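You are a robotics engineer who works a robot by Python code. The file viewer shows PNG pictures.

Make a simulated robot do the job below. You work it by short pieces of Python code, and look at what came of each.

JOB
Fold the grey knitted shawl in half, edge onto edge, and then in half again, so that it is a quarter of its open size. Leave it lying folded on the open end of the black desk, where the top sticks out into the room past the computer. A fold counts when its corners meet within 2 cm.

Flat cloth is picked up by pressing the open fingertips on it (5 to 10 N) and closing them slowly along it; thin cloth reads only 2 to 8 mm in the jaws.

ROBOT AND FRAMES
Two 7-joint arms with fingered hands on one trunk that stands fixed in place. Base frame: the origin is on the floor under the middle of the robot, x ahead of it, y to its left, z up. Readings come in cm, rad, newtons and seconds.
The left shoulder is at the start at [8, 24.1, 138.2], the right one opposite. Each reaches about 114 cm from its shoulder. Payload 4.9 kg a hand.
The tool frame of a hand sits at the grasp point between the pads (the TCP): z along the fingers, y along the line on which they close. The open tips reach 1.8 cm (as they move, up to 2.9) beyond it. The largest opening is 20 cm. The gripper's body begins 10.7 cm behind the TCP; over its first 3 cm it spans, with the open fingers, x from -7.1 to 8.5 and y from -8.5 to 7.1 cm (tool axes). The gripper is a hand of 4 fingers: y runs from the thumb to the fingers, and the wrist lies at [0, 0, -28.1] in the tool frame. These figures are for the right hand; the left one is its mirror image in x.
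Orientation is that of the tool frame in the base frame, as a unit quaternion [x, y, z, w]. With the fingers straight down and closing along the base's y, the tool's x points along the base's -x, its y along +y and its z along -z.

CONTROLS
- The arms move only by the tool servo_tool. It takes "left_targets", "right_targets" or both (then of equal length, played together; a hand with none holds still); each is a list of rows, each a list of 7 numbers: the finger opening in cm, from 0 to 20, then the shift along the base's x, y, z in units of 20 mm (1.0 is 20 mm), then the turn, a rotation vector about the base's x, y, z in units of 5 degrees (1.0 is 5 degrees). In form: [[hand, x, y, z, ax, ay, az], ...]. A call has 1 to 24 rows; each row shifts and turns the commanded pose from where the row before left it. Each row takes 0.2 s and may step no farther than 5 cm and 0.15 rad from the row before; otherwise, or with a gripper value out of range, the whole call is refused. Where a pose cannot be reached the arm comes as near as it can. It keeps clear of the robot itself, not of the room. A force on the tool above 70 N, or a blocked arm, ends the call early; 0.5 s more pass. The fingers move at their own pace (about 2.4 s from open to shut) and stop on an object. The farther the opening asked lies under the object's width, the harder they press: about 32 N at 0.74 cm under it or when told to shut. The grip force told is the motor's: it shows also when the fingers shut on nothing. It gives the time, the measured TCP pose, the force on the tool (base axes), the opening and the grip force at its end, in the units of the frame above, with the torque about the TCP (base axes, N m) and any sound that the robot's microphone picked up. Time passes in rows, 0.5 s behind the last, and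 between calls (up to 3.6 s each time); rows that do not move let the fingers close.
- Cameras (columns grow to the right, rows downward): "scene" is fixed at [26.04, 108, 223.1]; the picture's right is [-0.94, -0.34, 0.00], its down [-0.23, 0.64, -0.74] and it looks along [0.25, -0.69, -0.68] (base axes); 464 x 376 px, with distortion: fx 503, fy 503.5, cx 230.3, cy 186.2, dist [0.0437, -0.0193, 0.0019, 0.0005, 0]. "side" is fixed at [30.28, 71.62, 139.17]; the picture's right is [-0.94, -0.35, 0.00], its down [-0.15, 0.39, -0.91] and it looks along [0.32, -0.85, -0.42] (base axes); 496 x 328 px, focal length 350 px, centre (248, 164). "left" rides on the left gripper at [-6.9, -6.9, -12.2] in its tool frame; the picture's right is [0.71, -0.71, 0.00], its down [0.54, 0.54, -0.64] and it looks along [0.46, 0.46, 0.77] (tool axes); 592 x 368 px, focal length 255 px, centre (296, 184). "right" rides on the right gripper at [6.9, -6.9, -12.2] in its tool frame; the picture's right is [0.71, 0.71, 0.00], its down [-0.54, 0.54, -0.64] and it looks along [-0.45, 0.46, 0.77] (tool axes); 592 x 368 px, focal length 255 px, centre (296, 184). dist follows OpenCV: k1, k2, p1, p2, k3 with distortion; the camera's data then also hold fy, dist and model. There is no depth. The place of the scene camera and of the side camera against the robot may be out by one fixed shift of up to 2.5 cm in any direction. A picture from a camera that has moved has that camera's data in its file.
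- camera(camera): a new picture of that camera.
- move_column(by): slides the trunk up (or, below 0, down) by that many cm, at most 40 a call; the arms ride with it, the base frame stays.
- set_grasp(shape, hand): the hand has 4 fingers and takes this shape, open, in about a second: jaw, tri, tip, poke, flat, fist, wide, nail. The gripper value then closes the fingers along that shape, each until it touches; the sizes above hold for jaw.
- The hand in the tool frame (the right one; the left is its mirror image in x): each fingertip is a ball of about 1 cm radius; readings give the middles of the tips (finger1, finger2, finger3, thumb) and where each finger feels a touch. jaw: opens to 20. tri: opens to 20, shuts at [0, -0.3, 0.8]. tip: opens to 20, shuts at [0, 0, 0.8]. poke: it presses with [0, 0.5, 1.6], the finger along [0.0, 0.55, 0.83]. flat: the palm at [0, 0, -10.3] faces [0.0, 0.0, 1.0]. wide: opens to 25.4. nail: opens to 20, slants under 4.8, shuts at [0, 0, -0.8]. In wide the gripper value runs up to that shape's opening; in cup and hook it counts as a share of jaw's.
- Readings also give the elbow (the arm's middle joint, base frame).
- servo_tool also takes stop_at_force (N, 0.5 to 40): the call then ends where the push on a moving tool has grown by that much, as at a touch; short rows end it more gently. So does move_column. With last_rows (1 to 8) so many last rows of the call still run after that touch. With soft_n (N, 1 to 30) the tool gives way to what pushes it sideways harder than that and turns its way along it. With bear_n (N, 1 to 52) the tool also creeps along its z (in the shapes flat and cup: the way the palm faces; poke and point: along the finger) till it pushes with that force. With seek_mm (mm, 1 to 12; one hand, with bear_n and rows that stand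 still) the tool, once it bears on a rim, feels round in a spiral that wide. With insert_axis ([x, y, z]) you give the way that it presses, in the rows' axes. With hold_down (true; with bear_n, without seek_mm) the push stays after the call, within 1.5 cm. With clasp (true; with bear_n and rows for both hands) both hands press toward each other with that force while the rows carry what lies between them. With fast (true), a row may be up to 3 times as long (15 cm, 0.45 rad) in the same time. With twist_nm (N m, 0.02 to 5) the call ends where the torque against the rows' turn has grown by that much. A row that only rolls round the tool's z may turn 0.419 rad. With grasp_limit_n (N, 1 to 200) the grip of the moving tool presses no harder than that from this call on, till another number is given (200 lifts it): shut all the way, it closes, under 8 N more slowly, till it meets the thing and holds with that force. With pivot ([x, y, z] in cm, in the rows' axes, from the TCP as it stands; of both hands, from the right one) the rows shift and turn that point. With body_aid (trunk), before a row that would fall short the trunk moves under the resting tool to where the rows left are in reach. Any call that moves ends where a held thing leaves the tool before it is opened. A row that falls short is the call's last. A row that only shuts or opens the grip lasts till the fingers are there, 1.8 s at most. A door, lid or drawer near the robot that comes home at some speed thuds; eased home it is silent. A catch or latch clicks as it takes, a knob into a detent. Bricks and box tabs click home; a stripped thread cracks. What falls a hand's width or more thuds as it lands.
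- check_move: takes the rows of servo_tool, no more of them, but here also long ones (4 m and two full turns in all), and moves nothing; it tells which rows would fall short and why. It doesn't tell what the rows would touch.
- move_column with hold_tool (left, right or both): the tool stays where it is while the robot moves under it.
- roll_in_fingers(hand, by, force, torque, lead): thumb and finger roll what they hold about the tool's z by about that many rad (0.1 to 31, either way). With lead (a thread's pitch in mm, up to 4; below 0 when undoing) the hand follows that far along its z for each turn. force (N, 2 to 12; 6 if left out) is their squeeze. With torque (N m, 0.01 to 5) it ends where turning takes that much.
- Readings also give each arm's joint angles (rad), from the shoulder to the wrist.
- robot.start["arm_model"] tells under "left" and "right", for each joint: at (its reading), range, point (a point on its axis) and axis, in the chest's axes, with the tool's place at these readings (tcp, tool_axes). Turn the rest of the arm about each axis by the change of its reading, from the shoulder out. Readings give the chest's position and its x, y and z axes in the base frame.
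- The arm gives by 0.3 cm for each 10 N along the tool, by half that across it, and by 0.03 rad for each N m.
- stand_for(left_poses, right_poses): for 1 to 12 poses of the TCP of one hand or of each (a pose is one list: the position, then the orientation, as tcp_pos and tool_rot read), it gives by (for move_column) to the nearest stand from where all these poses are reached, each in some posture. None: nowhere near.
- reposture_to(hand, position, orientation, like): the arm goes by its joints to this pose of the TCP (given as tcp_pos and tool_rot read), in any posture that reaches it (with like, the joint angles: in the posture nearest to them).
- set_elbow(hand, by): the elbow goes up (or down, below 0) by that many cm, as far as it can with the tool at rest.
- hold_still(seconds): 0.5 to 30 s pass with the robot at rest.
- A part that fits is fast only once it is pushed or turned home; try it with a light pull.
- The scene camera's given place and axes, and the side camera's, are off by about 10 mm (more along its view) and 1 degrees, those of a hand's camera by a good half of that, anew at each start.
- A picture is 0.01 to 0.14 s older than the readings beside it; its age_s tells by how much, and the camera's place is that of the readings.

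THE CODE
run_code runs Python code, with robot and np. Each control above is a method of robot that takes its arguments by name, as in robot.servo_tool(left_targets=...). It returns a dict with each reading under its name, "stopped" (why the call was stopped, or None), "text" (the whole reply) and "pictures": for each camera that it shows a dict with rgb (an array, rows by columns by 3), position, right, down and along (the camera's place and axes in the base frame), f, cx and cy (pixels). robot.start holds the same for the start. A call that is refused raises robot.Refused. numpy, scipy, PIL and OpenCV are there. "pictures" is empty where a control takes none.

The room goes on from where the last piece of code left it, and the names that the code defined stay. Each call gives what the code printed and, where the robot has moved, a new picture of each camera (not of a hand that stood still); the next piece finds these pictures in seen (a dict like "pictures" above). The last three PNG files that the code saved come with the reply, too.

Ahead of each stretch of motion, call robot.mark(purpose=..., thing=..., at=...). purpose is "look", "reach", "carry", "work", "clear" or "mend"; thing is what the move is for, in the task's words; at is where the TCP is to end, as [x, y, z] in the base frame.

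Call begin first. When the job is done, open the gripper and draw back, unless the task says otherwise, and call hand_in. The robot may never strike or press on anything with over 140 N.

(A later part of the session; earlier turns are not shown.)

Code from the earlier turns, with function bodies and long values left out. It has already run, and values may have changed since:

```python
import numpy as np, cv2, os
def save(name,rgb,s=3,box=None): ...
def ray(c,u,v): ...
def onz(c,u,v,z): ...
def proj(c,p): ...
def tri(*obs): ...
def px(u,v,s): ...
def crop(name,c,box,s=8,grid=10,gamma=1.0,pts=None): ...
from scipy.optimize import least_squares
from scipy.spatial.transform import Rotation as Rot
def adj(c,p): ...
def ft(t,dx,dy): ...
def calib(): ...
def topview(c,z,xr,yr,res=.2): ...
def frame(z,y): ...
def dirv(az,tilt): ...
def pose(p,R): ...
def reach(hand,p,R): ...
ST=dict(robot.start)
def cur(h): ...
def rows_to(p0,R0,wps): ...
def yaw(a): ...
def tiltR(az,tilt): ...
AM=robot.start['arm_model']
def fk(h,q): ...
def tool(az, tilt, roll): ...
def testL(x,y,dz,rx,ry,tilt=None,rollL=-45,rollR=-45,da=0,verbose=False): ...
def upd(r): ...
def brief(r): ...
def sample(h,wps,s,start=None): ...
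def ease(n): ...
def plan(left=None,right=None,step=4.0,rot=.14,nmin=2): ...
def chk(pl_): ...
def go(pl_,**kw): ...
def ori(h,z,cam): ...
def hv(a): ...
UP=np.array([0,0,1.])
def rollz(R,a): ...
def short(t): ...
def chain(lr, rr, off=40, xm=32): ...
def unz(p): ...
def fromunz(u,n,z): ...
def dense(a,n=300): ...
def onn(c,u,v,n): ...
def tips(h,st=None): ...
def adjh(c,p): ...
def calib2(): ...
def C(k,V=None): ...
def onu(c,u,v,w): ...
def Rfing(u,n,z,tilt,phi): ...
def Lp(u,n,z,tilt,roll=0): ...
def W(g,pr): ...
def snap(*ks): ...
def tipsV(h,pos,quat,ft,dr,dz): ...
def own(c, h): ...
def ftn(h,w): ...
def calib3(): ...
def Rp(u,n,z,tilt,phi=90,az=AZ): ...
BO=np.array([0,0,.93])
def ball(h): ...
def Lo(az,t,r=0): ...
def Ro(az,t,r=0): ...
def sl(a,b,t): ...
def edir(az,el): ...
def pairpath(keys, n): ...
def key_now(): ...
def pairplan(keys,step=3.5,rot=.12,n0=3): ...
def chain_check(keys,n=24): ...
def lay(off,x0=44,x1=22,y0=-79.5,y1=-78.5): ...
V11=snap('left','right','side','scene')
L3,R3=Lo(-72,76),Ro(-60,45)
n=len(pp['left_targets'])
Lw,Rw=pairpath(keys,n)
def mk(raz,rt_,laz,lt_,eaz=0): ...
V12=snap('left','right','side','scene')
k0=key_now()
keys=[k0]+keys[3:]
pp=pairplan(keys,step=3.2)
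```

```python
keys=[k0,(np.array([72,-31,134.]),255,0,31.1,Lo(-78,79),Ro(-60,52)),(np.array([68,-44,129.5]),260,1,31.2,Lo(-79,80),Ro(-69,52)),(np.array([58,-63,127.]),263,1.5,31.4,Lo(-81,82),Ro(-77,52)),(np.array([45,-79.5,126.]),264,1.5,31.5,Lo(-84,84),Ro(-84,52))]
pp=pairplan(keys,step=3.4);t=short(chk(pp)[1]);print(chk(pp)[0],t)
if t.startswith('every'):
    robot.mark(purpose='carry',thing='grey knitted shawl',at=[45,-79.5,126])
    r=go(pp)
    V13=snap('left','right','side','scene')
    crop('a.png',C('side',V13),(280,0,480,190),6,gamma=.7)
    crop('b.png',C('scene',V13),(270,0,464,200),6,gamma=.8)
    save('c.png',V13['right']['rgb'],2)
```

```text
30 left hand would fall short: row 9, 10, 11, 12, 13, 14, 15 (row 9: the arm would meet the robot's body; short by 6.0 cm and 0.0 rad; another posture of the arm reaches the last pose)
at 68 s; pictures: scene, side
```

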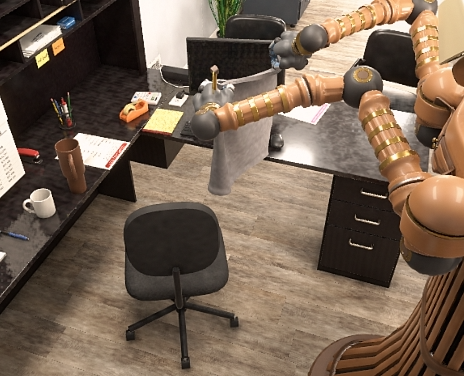

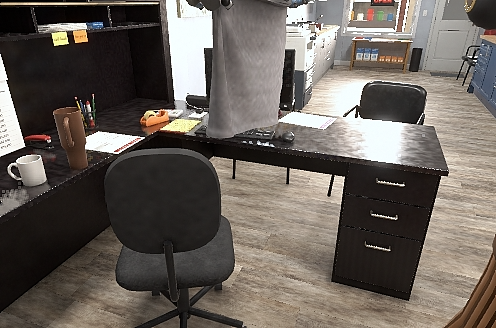

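```python
def arc(rad,z1,laz,n=None):
    ks=[k0]
    for f,a in((.25,-41),(.5,-51),(.75,-61)):
        r0=np.hypot(k0[0][0]-8,k0[0][1]-24);rr=rad[int(f*4)-1]
        p=np.r_[np.array([8,24])+rr*hv(a)[:2],z1[int(f*4)-1]]
        ks.append((p,250+14*min(1,f*1.3),1.5*f,31.1+.4*f,Lo(laz[int(f*4)-1],77+7*f),Ro(-52-32*f,52)))
    ks.append((np.array([45,-79.5,126.]),264,1.5,31.5,Lo(-84,84),Ro(-84,52)));return ks
res_={}
for rad in[(86,94,102),(90,99,106),(94,103,108)]:
  for z1 in[(134,129,127),(137,134,130),(130,126,125)]:
    for laz in[(-78,-80,-82),(-88,-90,-88),(-70,-72,-78)]:
        ks=arc(rad,z1,laz);pp=pairplan(ks,step=3.4);t=short(chk(pp)[1]);t2=chain_check(ks)
        print(rad,z1,laz,t[:110].replace('\n',' '),'||',t2[:90].replace('\n',' '))
```

```text
(86, 94, 102) (134, 129, 127) (-78, -80, -82) left hand would fall short: row 8, 9, 10, 11, 12, 13 (row 8: the arm would meet the robot's body; short by 6.5 || left hand would fall short: row 13, 14, 15, 16, 17, 18, 19, 20, 21, 22, 23, 24 (row 13: th
(86, 94, 102) (134, 129, 127) (-88, -90, -88) left hand would fall short: row 10, 11, 12, 13 (row 10: the arm would meet the robot's body; short by 1.2 cm a || left hand would fall short: row 16, 19, 20, 21, 22, 23, 24 (row 16: the arm would meet the
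(86, 94, 102) (134, 129, 127) (-70, -72, -78) left hand would fall short: row 5 (row 5: the arm would meet the other arm; short by 2.7 cm and 0.0 rad; anoth || left hand would fall short: row 9 (row 9: the arm would meet the other arm; short by 1.0 c
(86, 94, 102) (137, 134, 130) (-78, -80, -82) left hand would fall short: row 7, 8 (row 7: the arm would meet the other arm; short by 5.0 cm and 0.0 rad; an || left hand would fall short: row 12, 13, 14, 15 (row 12: the arm would meet the other arm; 
(86, 94, 102) (137, 134, 130) (-88, -90, -88) left hand would fall short: row 9, 10, 11, 12, 13 (row 9: the arm would meet the robot's body; short by 2.0 cm || left hand would fall short: row 16, 17, 18, 19, 20, 21, 22, 23, 24 (row 16: the arm would 
(86, 94, 102) (137, 134, 130) (-70, -72, -78) right hand would fall short: row 9 (row 9: the arm would meet the other arm; short by 5.3 cm and 0.035 rad; an || left hand would fall short: row 10 (row 10: the arm would meet the other arm; short by 3.5
(86, 94, 102) (130, 126, 125) (-78, -80, -82) left hand would fall short: row 8, 9, 10, 11, 12, 13 (row 8: the arm would meet the robot's body; short by 4.7 || left hand would fall short: row 15, 16, 17, 18, 19, 20, 21, 22, 23, 24 (row 15: the arm wo
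(86, 94, 102) (130, 126, 125) (-88, -90, -88) left hand would fall short: row 11, 12, 13 (row 11: the arm would meet the other arm; short by 2.1 cm and 0.0  || left hand would fall short: row 21, 22, 23, 24 (row 21: the arm would meet the other arm; 
(86, 94, 102) (130, 126, 125) (-70, -72, -78) left hand would fall short: row 6, 7, 8, 9, 10, 11, 12, 13 (row 6: the arm would meet the robot's body; short  || left hand would fall short: row 10, 11, 12, 13, 14, 15, 16, 17, 18, 19, 20, 21, 22, 23, 24
(90, 99, 106) (134, 129, 127) (-78, -80, -82) left hand would fall short: row 10 (row 10: the arm would meet the other arm; short by 4.1 cm and 0.0 rad; ano || left hand would fall short: row 17 (row 17: the arm would meet the other arm; short by 2.4
(90, 99, 106) (134, 129, 127) (-88, -90, -88) left hand would fall short: row 11, 13, 14 (row 11: the arm would meet the other arm; short by 3.8 cm and 0.01 || left hand would fall short: row 19, 22, 23, 24 (row 19: the arm would meet the other arm; 
(90, 99, 106) (134, 129, 127) (-70, -72, -78) left hand would fall short: row 9, 10, 11, 12, 13, 14 (row 9: the arm would meet the robot's body; short by 4. || left hand would fall short: row 16, 17, 18, 19, 20, 21, 22, 23, 24 (row 16: the arm would 
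(90, 99, 106) (137, 134, 130) (-78, -80, -82) left hand would fall short: row 9, 12, 13 (row 9: the arm would meet the other arm; short by 3.7 cm and 0.0 ra || left hand would fall short: row 16, 19, 20, 21, 22, 23, 24 (row 16: the arm would meet the
(90, 99, 106) (137, 134, 130) (-88, -90, -88) left hand would fall short: row 10, 12, 13 (row 10: the arm would meet the other arm; short by 0.6 cm and 0.0  || left hand would fall short: row 19 (row 19: the arm would meet the other arm; short by 2.7
(90, 99, 106) (137, 134, 130) (-70, -72, -78) left hand would fall short: row 7 (row 7: the arm would meet the other arm; short by 5.1 cm and 0.017 rad; ano || left hand would fall short: row 11, 12, 13, 14, 15, 16, 17, 18, 19, 20, 21, 22, 23, 24 (ro
(90, 99, 106) (130, 126, 125) (-78, -80, -82) left hand would fall short: row 10, 12, 13, 14 (row 10: the arm would meet the other arm; short by 4.9 cm and  || left hand would fall short: row 17, 22, 23, 24 (row 17: the arm would meet the other arm; 
(90, 99, 106) (130, 126, 125) (-88, -90, -88) left hand would fall short: row 11 (row 11: the arm would meet the other arm; short by 2.7 cm and 0.017 rad; a || left hand would fall short: row 19, 22, 23, 24 (row 19: the arm would meet the other arm; 
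(90, 99, 106) (130, 126, 125) (-70, -72, -78) left hand would fall short: row 8 (row 8: the arm would meet the other arm; short by 4.0 cm and 0.017 rad; ano || left hand would fall short: row 14, 15 (row 14: the arm would meet the other arm; short by
(94, 103, 108) (134, 129, 127) (-78, -80, -82) left hand would fall short: row 11 (row 11: the arm would meet the other arm; short by 4.8 cm and 0.0 rad; ano || left hand would fall short: row 19, 22, 23, 24 (row 19: the arm would meet the other arm; 
(94, 103, 108) (134, 129, 127) (-88, -90, -88) left hand would fall short: row 12 (row 12: the arm would meet the other arm; short by 4.9 cm and 0.017 rad; a || left hand would fall short: row 20 (row 20: the arm would meet the other arm; short by 1.2
(94, 103, 108) (134, 129, 127) (-70, -72, -78) left hand would fall short: row 10, 12, 13, 14 (row 10: the arm would meet the other arm; short by 4.8 cm and  || left hand would fall short: row 17 (row 17: the arm would meet the other arm; short by 1.2
(94, 103, 108) (137, 134, 130) (-78, -80, -82) left hand would fall short: row 11 (row 11: the arm would meet the other arm; short by 5.0 cm and 0.0 rad; ano || left hand would fall short: row 18, 22, 23, 24 (row 18: the arm would meet the other arm; 
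(94, 103, 108) (137, 134, 130) (-88, -90, -88) left hand would fall short: row 11, 13, 14 (row 11: the arm would meet the other arm; short by 0.7 cm and 0.0  || left hand would fall short: row 20 (row 20: the arm would meet the other arm; short by 2.7
(94, 103, 108) (137, 134, 130) (-70, -72, -78) left hand would fall short: row 10 (row 10: the arm would meet the other arm; short by 5.3 cm and 0.035 rad; a || left hand would fall short: row 16, 17 (row 16: the arm would meet the other arm; short by
(94, 103, 108) (130, 126, 125) (-78, -80, -82) left hand would fall short: row 11, 12, 13, 14 (row 11: the arm would meet the other arm; short by 4.5 cm and  || left hand would fall short: row 19 (row 19: the arm would meet the other arm; short by 2.8
(94, 103, 108) (130, 126, 125) (-88, -90, -88) left hand would fall short: row 12, 13, 14 (row 12: the arm would meet the other arm; short by 5.6 cm and 0.03 || left hand would fall short: row 20, 22, 23, 24 (row 20: the arm would meet the other arm; 
(94, 103, 108) (130, 126, 125) (-70, -72, -78) left hand would fall short: row 10 (row 10: the arm would meet the other arm; short by 2.1 cm and 0.017 rad; a || left hand would fall short: row 17, 21, 22, 23, 24 (row 17: the arm would meet the other a
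at 68 s; pictures: scene, side
```

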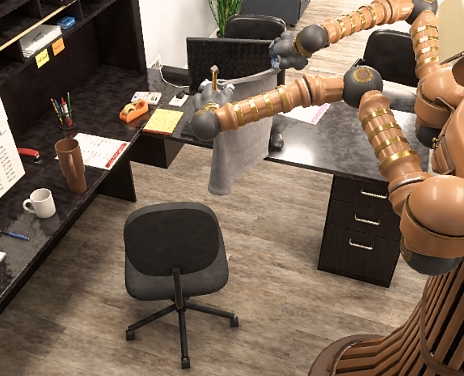

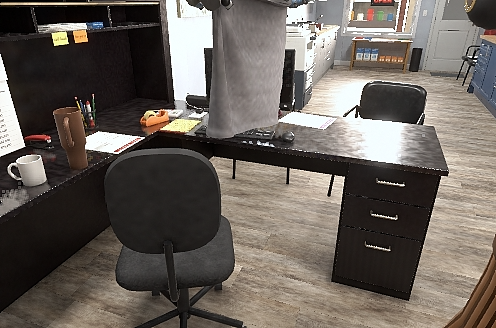

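```python
def ik_swivel(h,p,R,chest,sw,q0):
    # sw: elbow direction about the shoulder-wrist line, 0 = up, +90 = to the line's left
    pt=np.array(p)-chest;Rm=R.as_matrix();sh=np.array(AM[h]['point'][1]);w=pt-28.1*Rm[:,2]
    a=(w-sh)/np.linalg.norm(w-sh);up=UP-a*a[2];up/=np.linalg.norm(up);lf=np.cross(up,a)
    nrm=-np.sin(np.radians(sw))*up+np.cos(np.radians(sw))*lf;dd=np.cos(np.radians(sw))*up+np.sin(np.radians(sw))*lf
    def res(q):
        p1,R1,pts=fk(h,q);e=pts[3]-sh
        return np.r_[p1-pt,30*Rot.from_matrix(R1@Rm.T).as_rotvec(),10*np.arctan2(e@nrm,e@dd)]
    s_=least_squares(res,q0);return s_.x,np.abs(s_.fun).max(),fk(h,s_.x)[2]+chest
def segd(a,b,c,d):
    A=a+np.outer(np.linspace(0,1,25),b-a);B=c+np.outer(np.linspace(0,1,25),d-c);return np.linalg.norm(A[:,None]-B[None],axis=2).min()
ch=np.array([.56,-.42,138.23]);q=np.array(ST['left_joint angles'])
for sw in(-60,-90,-120,-150,-180,-210,-240):
    q,e,pts=ik_swivel('left',*cur('left'),ch,sw,q);print('now',sw,q,round(e,1),pts[3])
    q2=q.copy()
    for (b,R),cz in[((np.array([45,-79.5,126.]),Lo(-84,84)),138),((np.array([44,-79.5,121.]),Lo(-84,92)),100),((np.array([22,-78.5,98.]),Lo(-115,84)),100),((np.array([44,-79.5,80.]),Lo(-88,74,-70)),100)]:
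        c2=np.array([.56,-.42,cz]);q2,e,pts=ik_swivel('left',b-R.apply(BO),R,c2,sw,q2);rs=c2+[7.3,-23.8,0]
        print('     ',q2,round(e,1),pts[3],'to right shoulder',round(min(segd(pts[1],pts[3],rs,rs+[0,0,10]),segd(pts[3],pts[5],rs,rs+[0,0,10])),1))
```

```text
now -60 [-1.06  2.02  1.87  1.7  -0.75 -1.77  0.39] 0.0 [ 31.09  -9.67 156.8 ]
      [-1.47  1.65  2.1   0.78 -0.25 -0.7   0.44] 0.0 [ 16.08 -20.16 139.54] to right shoulder 9.2
      [-1.45  1.95  2.01  0.66 -0.59 -0.61  0.84] 0.0 [ 16.74 -17.33 115.25] to right shoulder 12.4
      [-1.63  1.8   2.05  0.92 -0.5  -1.18  0.59] 0.0 [  9.02 -20.18 108.22] to right shoulder 3.5
      [-1.4   1.58  2.12  0.64 -0.53 -0.67  1.87] 0.0 [ 18.94 -19.53  98.49] to right shoulder 12.1
now -90 [-1.1   1.65  1.49  1.7  -0.31 -1.98  0.76] 0.0 [ 31.59 -13.96 142.12]
      [-1.52  1.47  1.62  0.78 -0.   -0.73  0.75] 0.0 [ 14.27 -20.24 133.32] to right shoulder 8.9
      [-1.48  1.8   1.5   0.66 -0.31 -0.69  1.1 ] 0.0 [ 16.   -18.96 110.41] to right shoulder 9.7
      [-1.68  1.58  1.57  0.92 -0.12 -1.25  0.83] 0.0 [  7.1  -20.94 100.54] to right shoulder 1.6
      [-1.45  1.43  1.62  0.64 -0.22 -0.73  2.12] 0.0 [ 17.49 -19.45  93.75] to right shoulder 12.4
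now -120 [-1.    1.28  1.11  1.7   0.21 -2.    1.21] 0.0 [ 34.34 -10.65 127.43]
      [-1.48  1.28  1.12  0.78  0.24 -0.7   1.06] 0.0 [ 15.51 -18.93 127.1 ] to right shoulder 14.3
      [-1.43  1.64  1.01  0.66 -0.02 -0.71  1.37] 0.0 [ 17.69 -19.5  105.57] to right shoulder 10.9
      [-1.63  1.37  1.09  0.92  0.27 -1.23  1.08] 0.0 [  9.08 -20.36  92.86] to right shoulder 7.4
      [-1.41  1.28  1.11  0.64  0.09 -0.75  2.37] 0.0 [ 18.36 -18.29  89.01] to right shoulder 16.3
now -150 [-0.74  0.99  0.64  1.7   0.67 -1.82  1.59] 0.0 [ 38.63  -0.63 116.69]
      [-1.35  1.14  0.58  0.78  0.48 -0.63  1.37] 0.0 [ 19.47 -16.57 122.55] to right shoulder 20.7
      [-1.31  1.53  0.51  0.66  0.27 -0.69  1.64] 0.0 [ 21.38 -18.81 102.03] to right shoulder 14.6
      [-1.47  1.2   0.57  0.92  0.64 -1.13  1.32] 0.0 [ 14.42 -18.59  87.24] to right shoulder 14.3
      [-1.3   1.16  0.57  0.64  0.4  -0.7   2.62] 0.0 [ 21.33 -16.36  85.54] to right shoulder 21.2
now -180 [-0.29  0.87 -0.    1.7   1.03 -1.52  1.86] 0.0 [ 43.29  13.4  112.76]
      [-1.14  1.08  0.    0.78  0.7  -0.51  1.69] 0.0 [ 25.09 -13.81 120.89] to right shoulder 25.8
      [-1.15  1.49  0.    0.66  0.56 -0.62  1.9 ] 0.0 [ 26.06 -17.08 100.74] to right shoulder 19.6
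      [-1.24  1.14  0.    0.92  1.01 -0.95  1.5 ] 0.0 [ 21.69 -16.11  85.19] to right shoulder 20.1
      [-1.14  1.12  0.    0.64  0.71 -0.61  2.85] 0.0 [ 25.6  -14.18  84.28] to right shoulder 25.4
now -210 [ 0.16  0.99 -0.64  1.7   1.33 -1.14  2.02] 0.0 [ 47.07  27.69 116.7 ]
      [-0.94  1.14 -0.57  0.78  0.87 -0.37  2.03] 0.0 [ 30.85 -11.37 122.55] to right shoulder 29.3
      [-1.    1.53 -0.5   0.66  0.84 -0.51  2.15] 0.0 [ 30.48 -14.77 102.04] to right shoulder 24.3
      [-1.01  1.2  -0.56  0.92  1.41 -0.73  1.62] 0.0 [ 28.93 -13.58  87.25] to right shoulder 24.2
      [-0.97  1.16 -0.57  0.64  1.02 -0.48  3.06] 0.0 [ 30.01 -12.32  85.55] to right shoulder 28.4
now -240 [ 0.42  1.28 -1.12  1.7   1.63 -0.74  2.07] 0.0 [ 48.97  38.41 127.45]
      [-0.81  1.28 -1.11  0.78  0.91 -0.2   2.49] 0.0 [ 35.22  -9.93 127.11] to right shoulder 31.1
      [-0.88  1.64 -1.    0.66  1.13 -0.36  2.38] 0.0 [ 33.46 -12.5  105.58] to right shoulder 27.4
      [-0.85  1.36 -1.08  0.92  1.9  -0.49  1.58] 0.0 [ 34.21 -11.68  92.87] to right shoulder 26.7
      [-0.86  1.28 -1.1   0.64  1.38 -0.33  3.22] 0.0 [ 33.39 -11.3   89.02] to right shoulder 29.8
at 68 s; pictures: none, as the robot has not moved
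```

```python
robot.mark(purpose='carry',thing='grey knitted shawl',at=[float(v) for v in cur('left')[0]])
r=upd(robot.set_elbow(hand='left',by=-42));brief(r)
k0=key_now();print(k0[:4])
keys=[k0,(np.array([72,-31,134.]),255,0,31.1,Lo(-78,79),Ro(-60,52)),(np.array([68,-44,129.5]),260,1,31.2,Lo(-79,80),Ro(-69,52)),(np.array([58,-63,127.]),263,1.5,31.4,Lo(-81,82),Ro(-77,52)),(np.array([45,-79.5,126.]),264,1.5,31.5,Lo(-84,84),Ro(-84,52))]
pp=pairplan(keys,step=3.4);t=short(chk(pp)[1]);print(chk(pp)[0],t,'||',chain_check(keys))
```

```text
Traceback (most recent call last):
  File "code51", line 3, in <module>
    r=upd(robot.set_elbow(hand='left',by=-42));brief(r)
          ~~~~~~~~~~~~~~~^^^^^^^^^^^^^^^^^^^^
Refused: -42 is not a number from -40 to 40
at 68 s; pictures: none, as the robot has not moved
```

```python
r=upd(robot.set_elbow(hand='left',by=-40));brief(r)
k0=key_now();print(k0[:4])
keys=[k0,(np.array([72,-31,134.]),255,0,31.1,Lo(-78,79),Ro(-60,52)),(np.array([68,-44,129.5]),260,1,31.2,Lo(-79,80),Ro(-69,52)),(np.array([58,-63,127.]),263,1.5,31.4,Lo(-81,82),Ro(-77,52)),(np.array([45,-79.5,126.]),264,1.5,31.5,Lo(-84,84),Ro(-84,52))]
pp=pairplan(keys,step=3.4);t=short(chk(pp)[1]);print(chk(pp)[0],t,'||',chain_check(keys))
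```

```text
stopped: None t 69.7
left [73.23, -20.72, 139.13] F [-2.9, -4.9, -0.9] w 0.0 grip 18.4 q [-1.101, 1.545, 1.377, 1.731, -0.162, -2.021, 0.894] elb [31.92, -14.17, 137.91]
right [62.14, -50.77, 137.88] F [1.4, 4.0, -0.4] w 0.0 grip 17.6 q [1.377, 1.96, -1.314, 2.258, 1.141, -1.733, -0.585] elb [19.69, -63.56, 156.05]
left hand out of reach, approached as far as the arm can: row 1 | trunk travel left (down, up): [-40.0, 44.0] | chest position: [0.56, -0.36, 138.13]
(array([ 73.42, -21.61, 138.92]), np.float64(250.00364820958373), np.float64(-2.9157695995383723), np.float64(31.68877365934807))
30 every row is in reach || left hand would fall short: row 13, 14 (row 13: the arm would meet the other arm; short by 2.2 cm and 0.0 rad; another posture of the arm reaches the last pose)
right hand would fall short: row 13 (row 13: the arm would meet the other arm; short by 1.2 cm and 0.017 rad; another posture of the arm reaches the last pose)
at 70 s; pictures: scene, side
```

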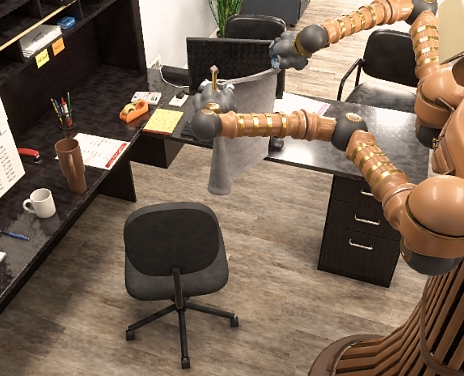

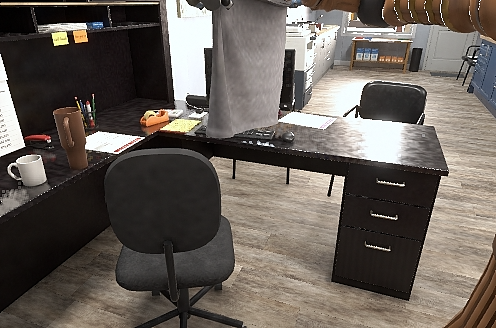

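```python
keys=[k0,(np.array([73,-31,133.]),255,0,30.9,Lo(-74,80),Ro(-61,52))]
pp=pairplan(keys,step=3.2);t=short(chk(pp)[1]);print(t)
if t.startswith('every'):
    robot.mark(purpose='carry',thing='grey knitted shawl',at=[73,-31,133])
    r=go(pp)
    r=upd(robot.set_elbow(hand='left',by=-28));brief(r)
    k0=key_now();print(k0[:4])
    keys=[k0,(np.array([68,-45,129.]),260,1,31.1,Lo(-77,81),Ro(-69,52)),(np.array([58,-63,127.]),263,1.5,31.3,Lo(-81,82),Ro(-77,52)),(np.array([45,-79.5,126.]),264,1.5,31.4,Lo(-84,84),Ro(-84,52))]
    pp=pairplan(keys,step=3.4);t=short(chk(pp)[1]);print(chk(pp)[0],t,'||',chain_check(keys),'||',chain_check(keys+lay(38)))
```

```text
every row is in reach
stopped: None t 73.0
left [72.77, -29.85, 133.09] F [-0.3, -1.3, -1.6] w 0.0 grip 17.8 q [-1.251, 1.463, 1.468, 1.71, -0.059, -1.756, 0.871] elb [25.98, -16.61, 133.66]
right [64.58, -60.27, 133.51] F [-0.1, 2.0, -0.1] w 0.0 grip 18.0 q [1.388, 1.901, -1.47, 2.108, 1.011, -1.689, -0.581] elb [19.74, -64.83, 153.41]
left joints allow a turn about the tool's z of: [4.712, -1.745] | right joints allow a turn about the tool's z of: [3.84, -2.443] | trunk travel left (down, up): [-40.0, 44.0] | chest position: [0.59, -0.48, 138.26]
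stopped: None t 76.0
left [72.82, -30.03, 133.17] F [-0.8, -0.9, 0.0] w 0.0 grip 18.2 q [-0.623, 0.773, 0.243, 1.71, 0.784, -1.388, 1.756] elb [36.43, 5.11, 108.94]
right [64.61, -60.26, 133.53] F [-0.3, 0.7, -0.4] w 0.0 grip 18.3 q [1.389, 1.901, -1.468, 2.108, 1.012, -1.688, -0.583] elb [19.64, -64.9, 153.23]
left hand out of reach, approached as far as the arm can: row 1 | trunk travel left (down, up): [-40.0, 44.0] | chest position: [0.53, -0.45, 138.21]
(array([ 73.08, -30.91, 133.01]), np.float64(254.87220332137912), np.float64(-0.09021901130291426), np.float64(31.06877339055952))
22 every row is in reach || every row is in reach || every row is in reach
at 76 s; pictures: scene, right, left, side
```

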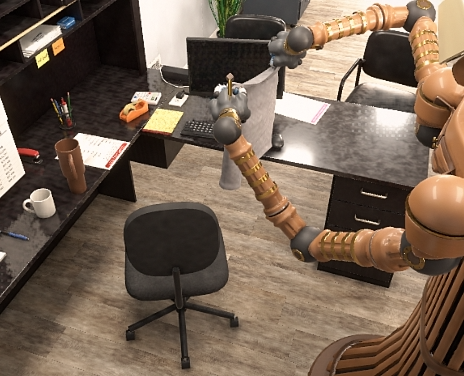

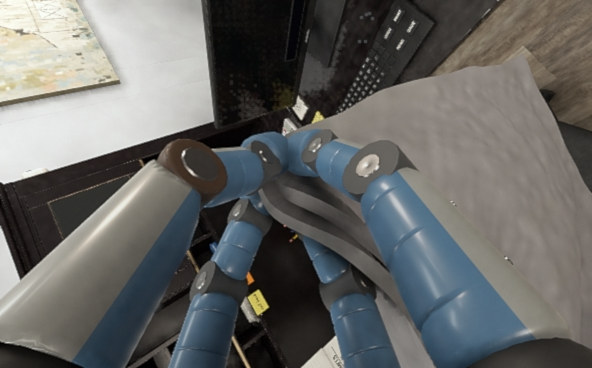

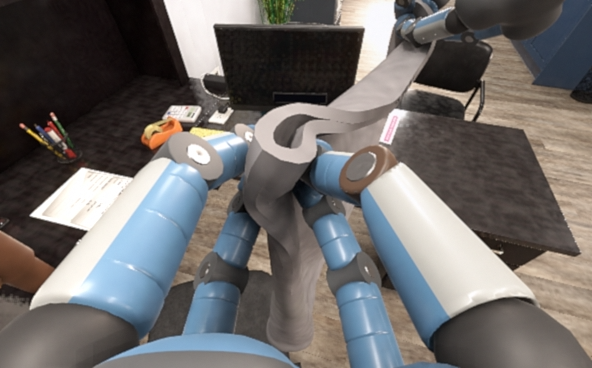

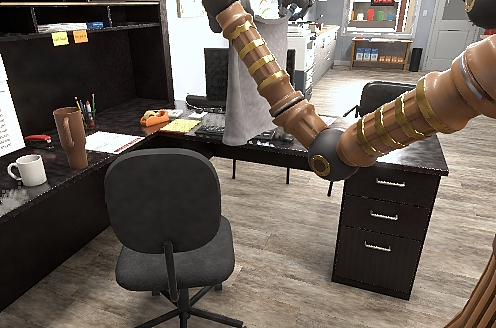

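```python
robot.mark(purpose='carry',thing='grey knitted shawl',at=[45,-79.5,126])
r=go(pp)
V13=snap('left','right','side','scene')
crop('a.png',C('side',V13),(280,0,480,190),6,gamma=.7)
crop('b.png',C('scene',V13),(270,0,464,200),6,gamma=.8)
save('c.png',V13['right']['rgb'],2)
```

```text
stopped: None t 81.2
left [45.04, -78.38, 126.14] F [0.3, -0.4, -0.4] w 0.0 grip 17.7 q [-1.176, 1.058, 0.086, 0.853, 0.639, -0.559, 1.682] elb [24.26, -13.62, 119.47]
right [41.73, -110.18, 127.34] F [-0.1, 0.9, -0.7] w 0.0 grip 17.6 q [1.794, 1.751, -1.628, 1.417, 0.894, -1.168, -1.079] elb [2.45, -67.69, 145.5]
left joints allow a turn about the tool's z of: [6.283, -1.92] | right joints allow a turn about the tool's z of: [5.061, -2.094] | trunk travel left (down, up): [-40.0, 44.0] | chest position: [0.21, -0.77, 137.79]
at 81 s; pictures: scene, right, left, side, a.png, b.png, c.png
```

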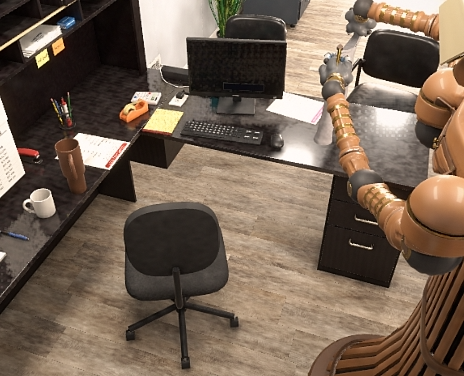

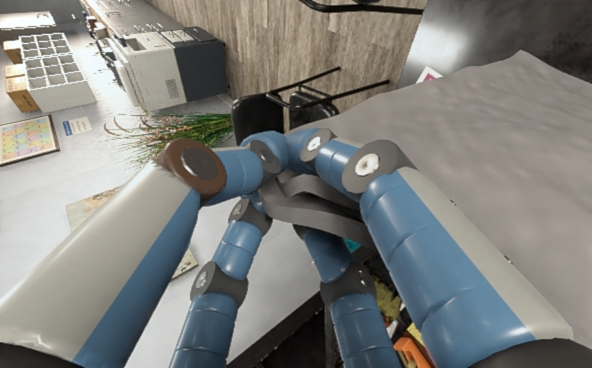

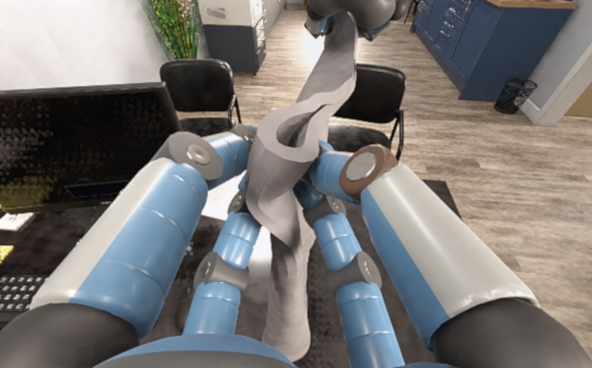

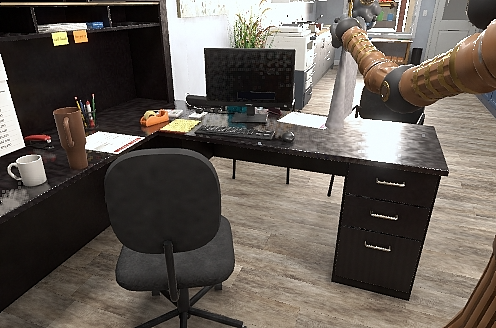

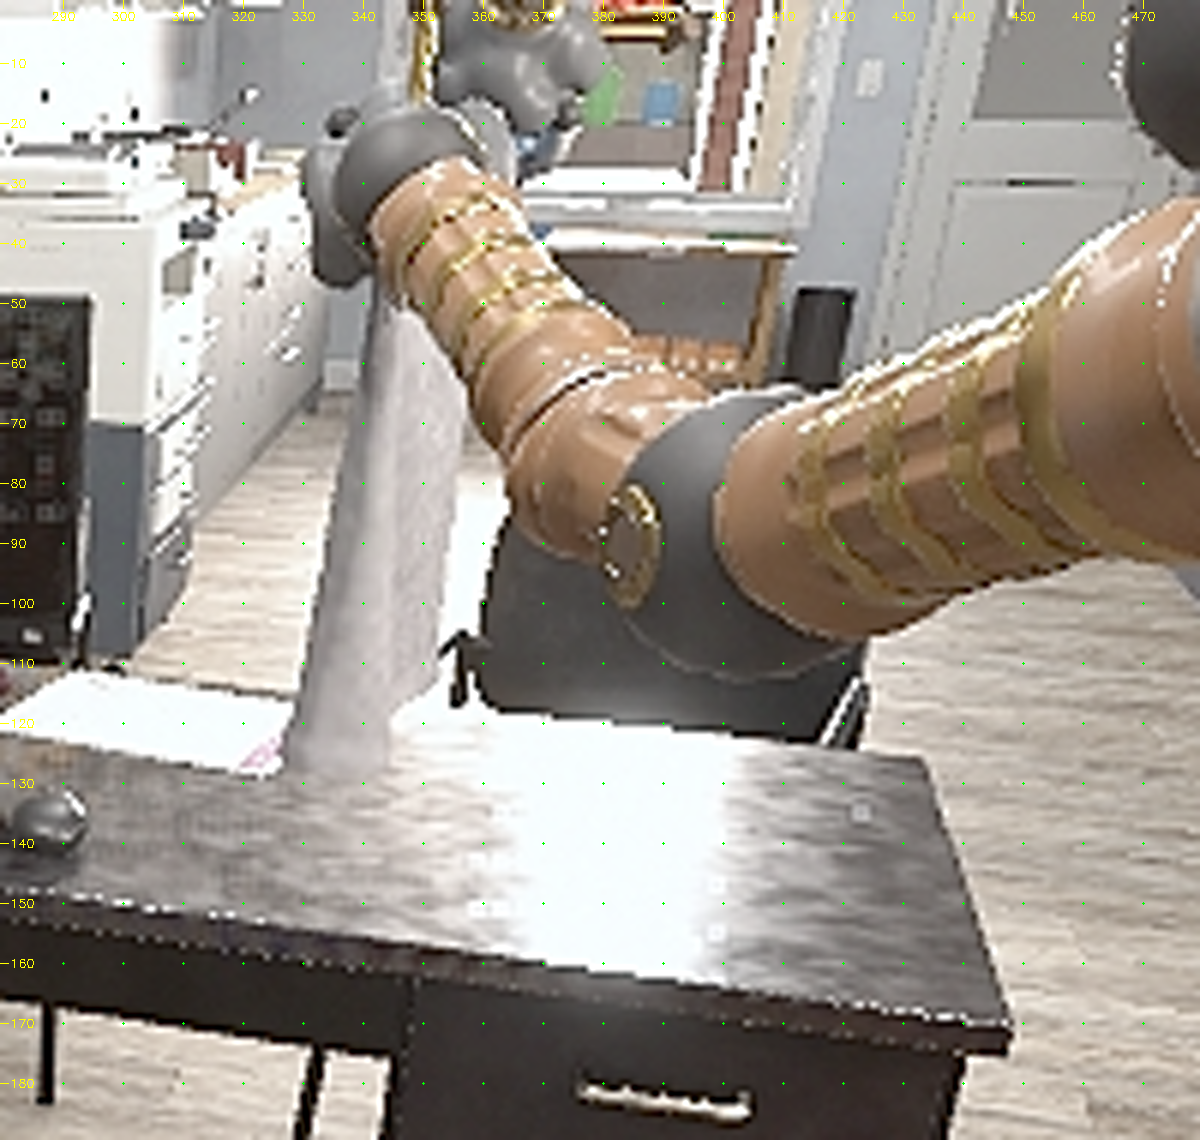

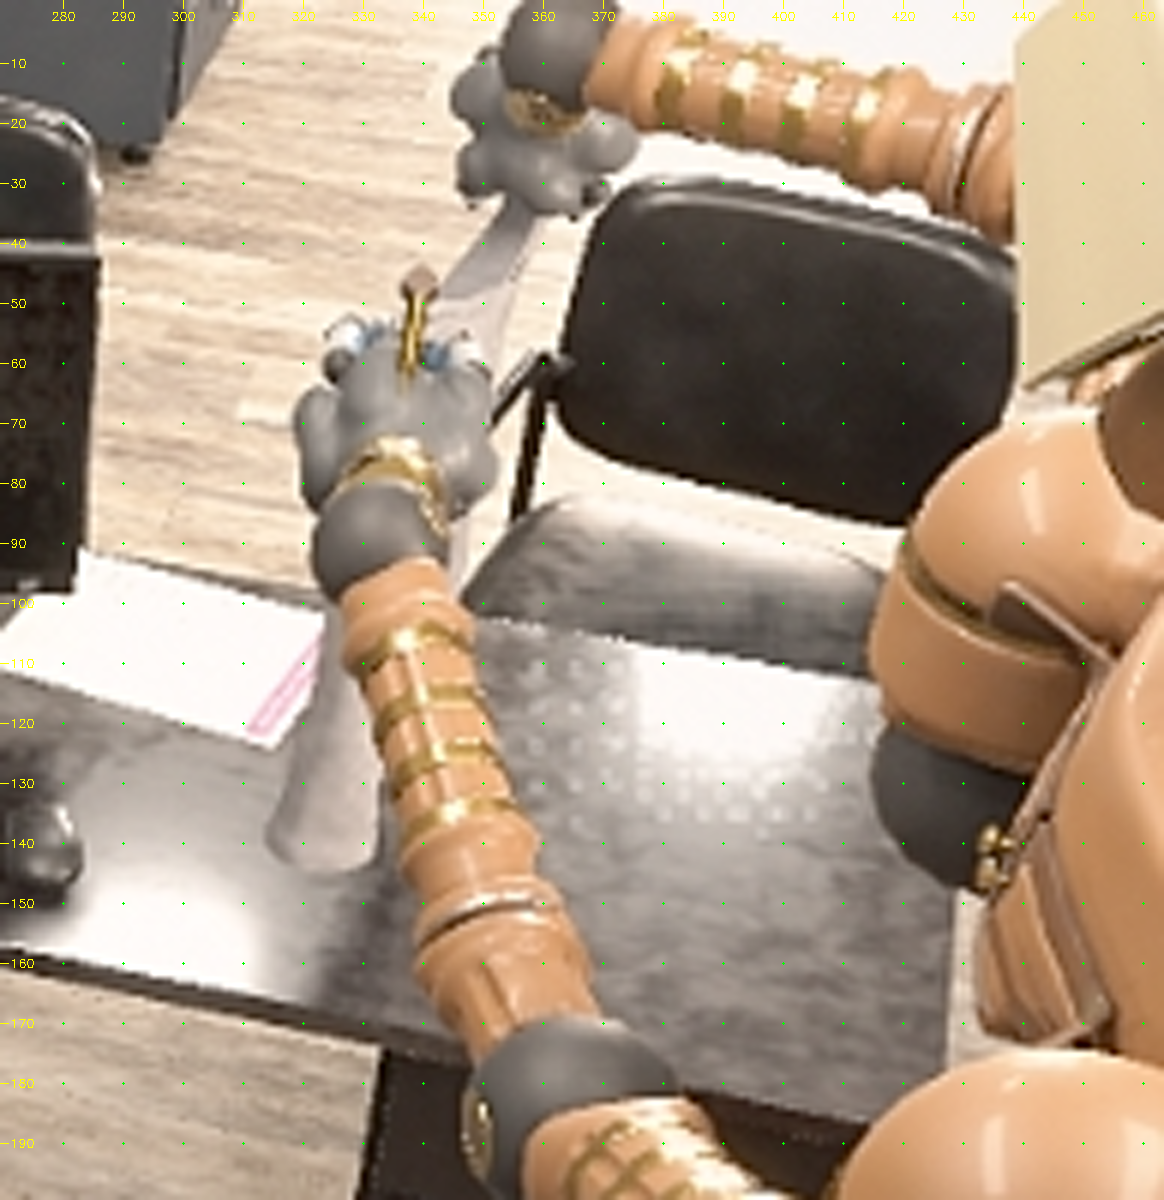

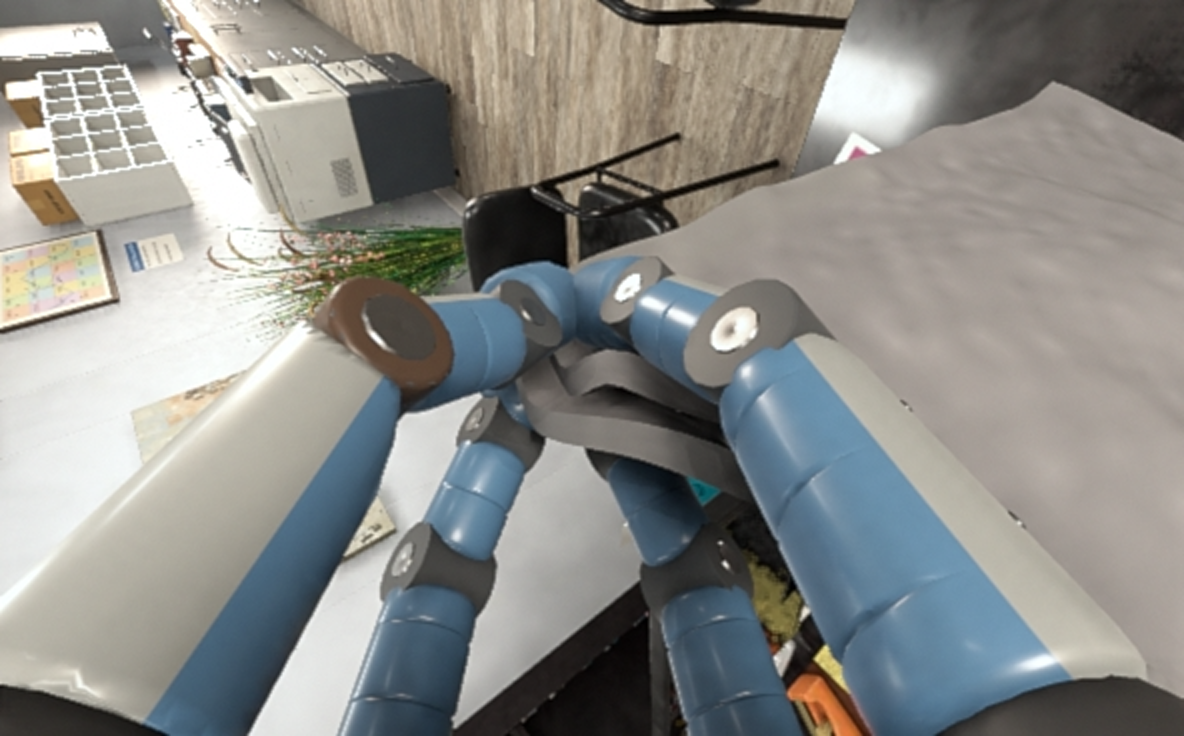

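```python
Sc,Dc,Rk,Lk=[C(k,V13) for k in('scene','side','right','left')]
print(ball('left'),ball('right'))
print('paper corner',tri((Sc,330.2,103.5),(Dc,336.7,117.6),(Rk,427.5,65)))
print('tube btm',tri((Sc,324,144.5),(Dc,336,128.5),(Lk,288,361)))
print('far corner',tri((Dc,352,111),(Rk,526,41)))
Lq=C('left',V12);Rq=C('right',V11)
print('paper near',tri((Sc,315.2,124.3),(Dc,323.7,129.2)),'paper near-left',tri((Sc,265.5,109.3),(Dc,276.7,120.3),(Rq,107,115)))
print('desk corner',tri((Dc,448,170.5),(Lq,534,208)),tri((Dc,433.3,126),(Lq,491,103)))
crop('a.png',Lq,(380,80,560,230),7,gamma=.6)
crop('b.png',Rk,(380,0,592,130),6,gamma=.8)
crop('c.png',Lk,(220,0,380,368),4,gamma=.8)
```

```text
[ 45.13 -79.3  126.05] [  41.81 -110.91  126.77]
paper corner (array([  50.2, -128.3,   76. ]), [0.2, 0.16, 0.14])
tube btm (array([ 45.1, -75.6,  87.2]), [0.24, 0.24, 0.43])
far corner (array([  40.7, -112.6,   85.3]), [0.64, 0.64])
paper near (array([  54. , -106.6,   75.7]), [0.09, 0.09]) paper near-left (array([  81.4, -111.9,   75.9]), [0.16, 0.03, 0.18])
desk corner (array([ -0.9, -74.2,  75.8]), [0.05, 0.05]) (array([  -1.9, -137.3,   75. ]), [0.5, 0.5])
at 81 s; pictures: a.png, b.png, c.png
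```

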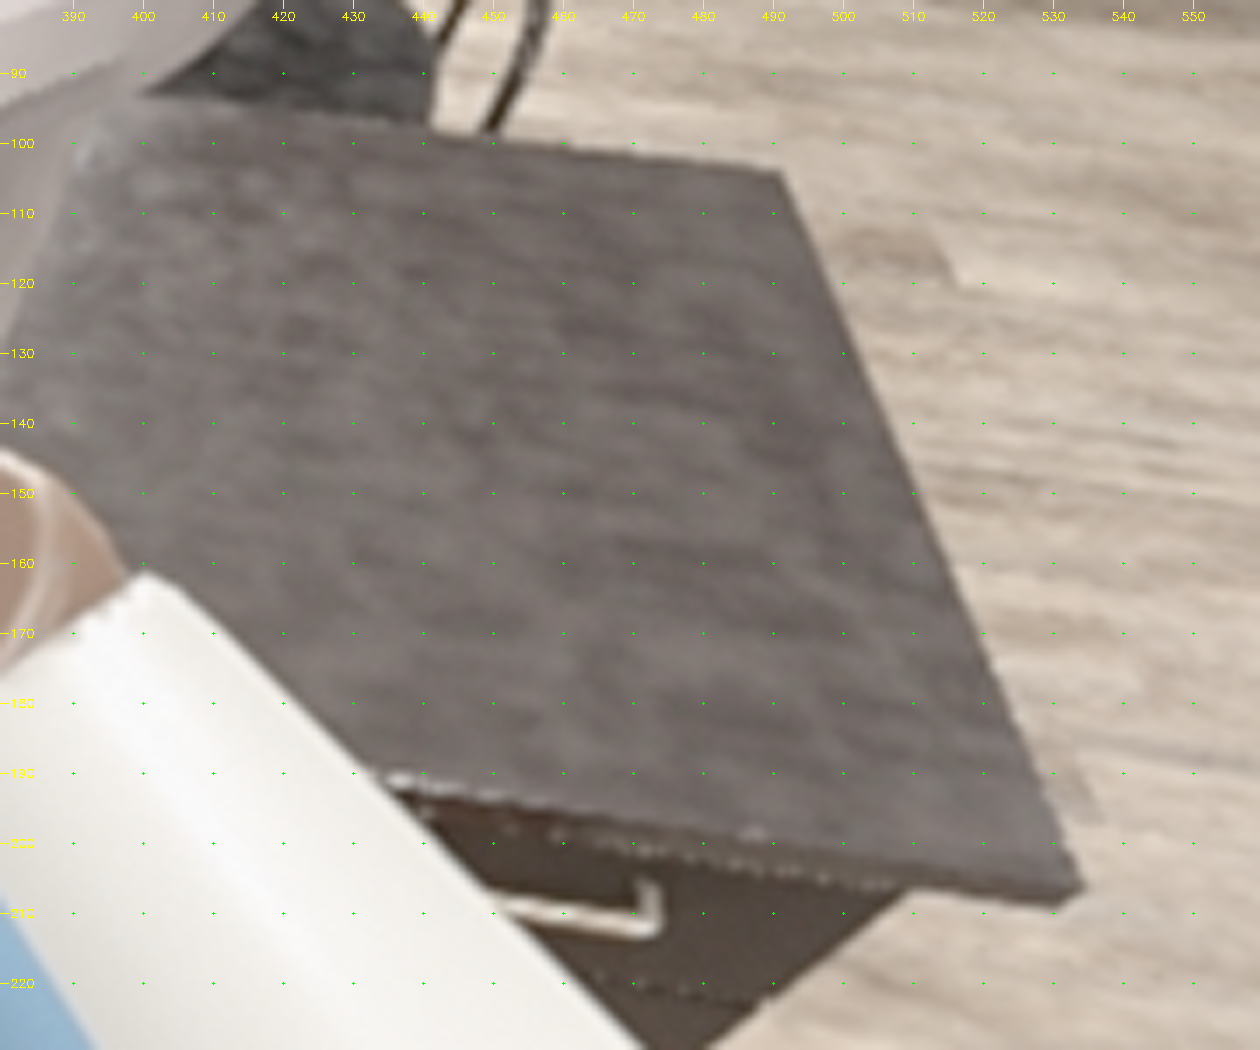

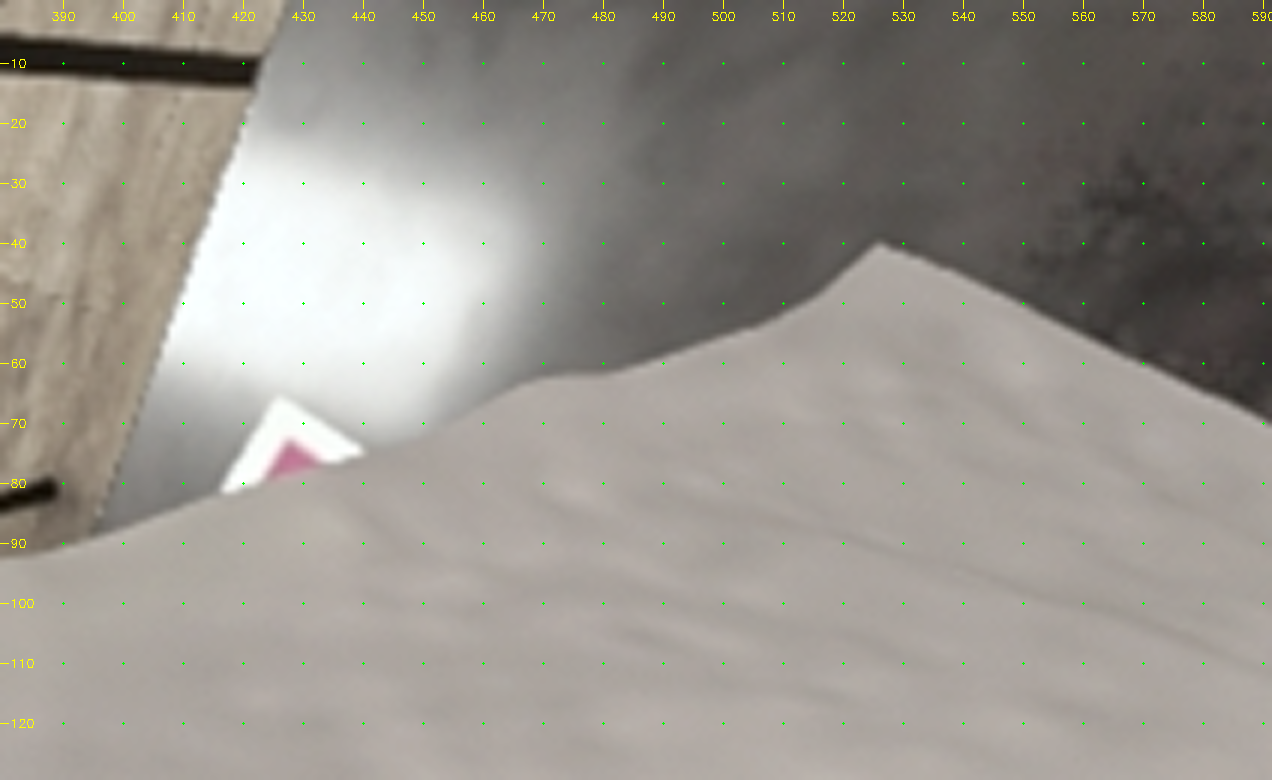

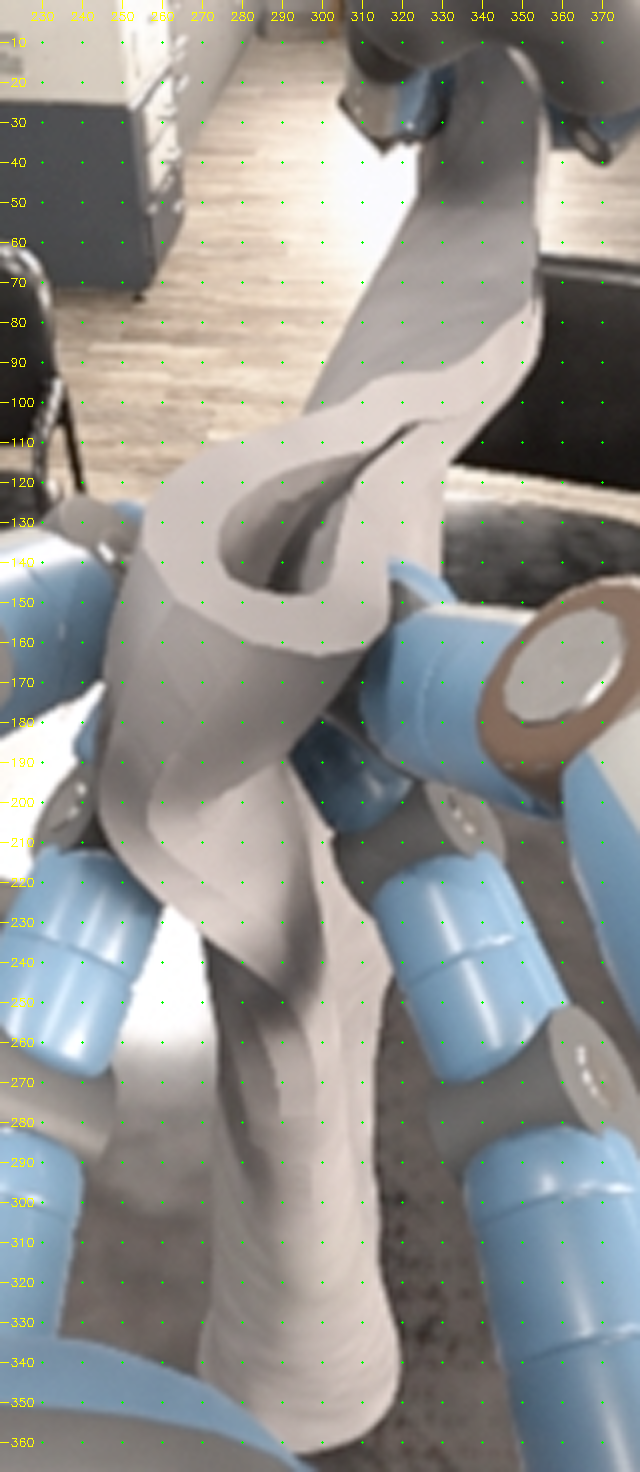

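```python
ZD=75.9
k0=key_now();print(k0[:4])
kS=(np.array([43.5,-81,118.]),269,3.3,31.6,Lo(-80,88),Ro(-84,52))
def lay2(off,lr=-80,lt_=64):
    u=UP*off
    return [(kS[0]+u,)+kS[1:],(np.array([37,-81,113.])+u,269.5,3.3,31.6,Lo(-86,86),Ro(-86,48)),(np.array([28,-81,104.])+u,270,3.3,31.6,Lo(-98,83),Ro(-88,44)),(np.array([19.5,-81,95.])+u,270,3.3,31.7,Lo(-110,80),Ro(-90,40)),
      (np.array([27,-81,91.5])+u,270,3,31.7,Lo(-102,76,lr*.3),Ro(-100,42,-20)),(np.array([34,-81,86.])+u,271,1.5,31.8,Lo(-94,70,lr*.7),Ro(-110,46,-45)),(np.array([39,-81,80.5])+u,272,-1,31.8,Lo(-87,lt_,lr),Ro(-118,50,-65))]
for lr in(-90,-75,-60):print(lr,chain_check([k0,kS]+lay2(39,lr)))
c2=np.array([.2,-.77,98.8]);ql=np.array(ST['left_joint angles']);qr=np.array(ST['right_joint angles'])
for k in lay2(0):
    ql,e,pts=ik_swivel('left',k[0]-k[4].apply(BO),k[4],c2,-180,ql)
    qr,e2,pr2=ik_swivel('right',k[0]+k[3]*edir(k[1],k[2])-k[5].apply(BO),k[5],c2,-55,qr)
    print(ql,round(e,1),pts[3],'|',qr,round(e2,1),pr2[3],'gap',round(segd(pts[5],k[0],pr2[3],pr2[5]),1))
```

```text
(array([ 45.13, -79.3 , 126.05]), np.float64(263.9914211379292), np.float64(1.3024623142666838), np.float64(31.79289521478327))
-90 left hand would fall short: row 23, 24 (row 23: the arm would meet the other arm; short by 1.4 cm and 0.105 rad; another posture of the arm reaches the last pose)
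-75 every row is in reach
-60 every row is in reach
[-1.18  1.52  0.    0.6   0.37 -0.62  2.04] 0.0 [ 24.41 -17.94 100.78] | [ 1.49  2.24 -1.97  0.77  1.7  -1.11 -1.58] 0.0 [ 14.22 -60.21 125.39] gap 19.2
[-1.22  1.37  0.    0.82  0.42 -0.74  2.02] 0.0 [ 22.73 -18.38  94.24] | [ 1.65  2.24 -1.93  0.95  1.71 -1.1  -1.52] 0.0 [  8.32 -60.65 125.63] gap 21.0
[-1.26  1.22  0.    0.94  0.62 -0.84  1.85] 0.0 [ 20.83 -17.81  87.7 ] | [ 1.86  2.21 -1.9   1.19  1.69 -1.02 -1.44] 0.0 [  0.51 -60.81 124.5 ] gap 23.6
[-1.3   1.14  0.    0.92  0.82 -0.9   1.64] 0.0 [ 18.94 -17.26  84.13] | [ 2.01  2.15 -1.93  1.31  1.67 -0.95 -1.42] 0.0 [ -5.23 -60.84 122.14] gap 25.9
[-1.25  1.14  0.    0.89  0.69 -0.87  2.15] 0.0 [ 20.73 -16.61  83.84] | [ 1.81  2.09 -1.98  1.26  1.49 -1.08 -1.43] 0.0 [  1.62 -64.03 119.55] gap 25.2
[-1.22  1.15  0.    0.79  0.54 -0.84  2.8 ] 0.0 [ 22.16 -16.36  84.53] | [ 1.58  1.96 -2.07  1.13  1.32 -1.21 -1.59] 0.0 [ 10.63 -66.66 114.27] gap 23.3
[-1.21  1.2   0.    0.63  0.41 -0.78  3.31] 0.0 [ 22.97 -16.74  86.59] | [ 1.37  1.81 -2.14  0.9   1.22 -1.31 -1.79] 0.0 [ 19.57 -66.99 107.37] gap 20.1
at 84 s; pictures: scene, side
```

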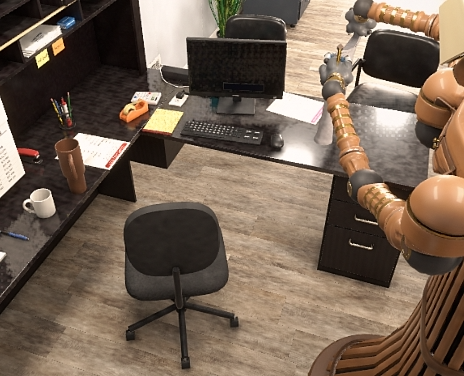

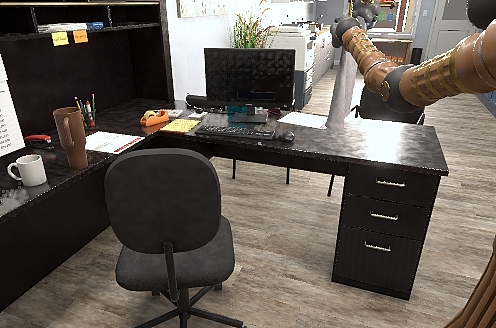

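```python
pp=pairplan([k0,kS],step=2.2,n0=6);t=short(chk(pp)[1]);print(t)
robot.mark(purpose='carry',thing='grey knitted shawl',at=[float(v) for v in kS[0]])
r=go(pp)
r=upd(robot.move_column(by=-39,hold_tool='both'));brief(r)
print(key_now()[:4])
V14=snap('left','right','side','scene')
crop('a.png',C('side',V14),(280,0,480,190),6,gamma=.7)
crop('b.png',C('scene',V14),(270,0,464,200),6,gamma=.8)
```

```text
every row is in reach
stopped: None t 85.7
left [43.36, -80.44, 117.85] F [-1.1, 0.1, -0.5] w 0.0 grip 17.9 q [-1.204, 1.031, 0.03, 0.642, 0.99, -0.248, 1.351] elb [22.87, -13.53, 119.2]
right [42.72, -111.85, 120.45] F [-0.2, 0.3, -0.4] w 0.0 grip 17.7 q [1.752, 1.649, -1.681, 1.349, 0.798, -1.114, -1.044] elb [3.92, -68.69, 141.26]
left joints allow a turn about the tool's z of: [6.283, -2.443] | right joints allow a turn about the tool's z of: [5.061, -2.269] | trunk travel left (down, up): [-40.0, 44.0] | chest position: [0.32, -0.86, 138.53]
stopped: None t 91.9
left [43.27, -80.21, 118.1] F [0.5, -0.8, -1.4] w 0.0 grip 17.3 q [-1.257, 1.506, 0.199, 0.651, 0.236, -0.658, 1.965] elb [22.74, -18.25, 100.5]
right [42.79, -111.77, 120.49] F [-1.2, 0.8, 0.2] w 0.0 grip 18.3 q [1.555, 2.056, -1.442, 0.815, 1.22, -1.321, -1.593] elb [12.84, -63.19, 120.75]
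trunk travel left (down, up): [-1.0, 83.0] | chest position: [0.24, -0.57, 99.41]
(array([ 43.43, -81.13, 118.07]), np.float64(268.96272321936533), np.float64(3.372426193655642), np.float64(31.431814729382744))
at 92 s; pictures: scene, right, left, side, a.png, b.png
```

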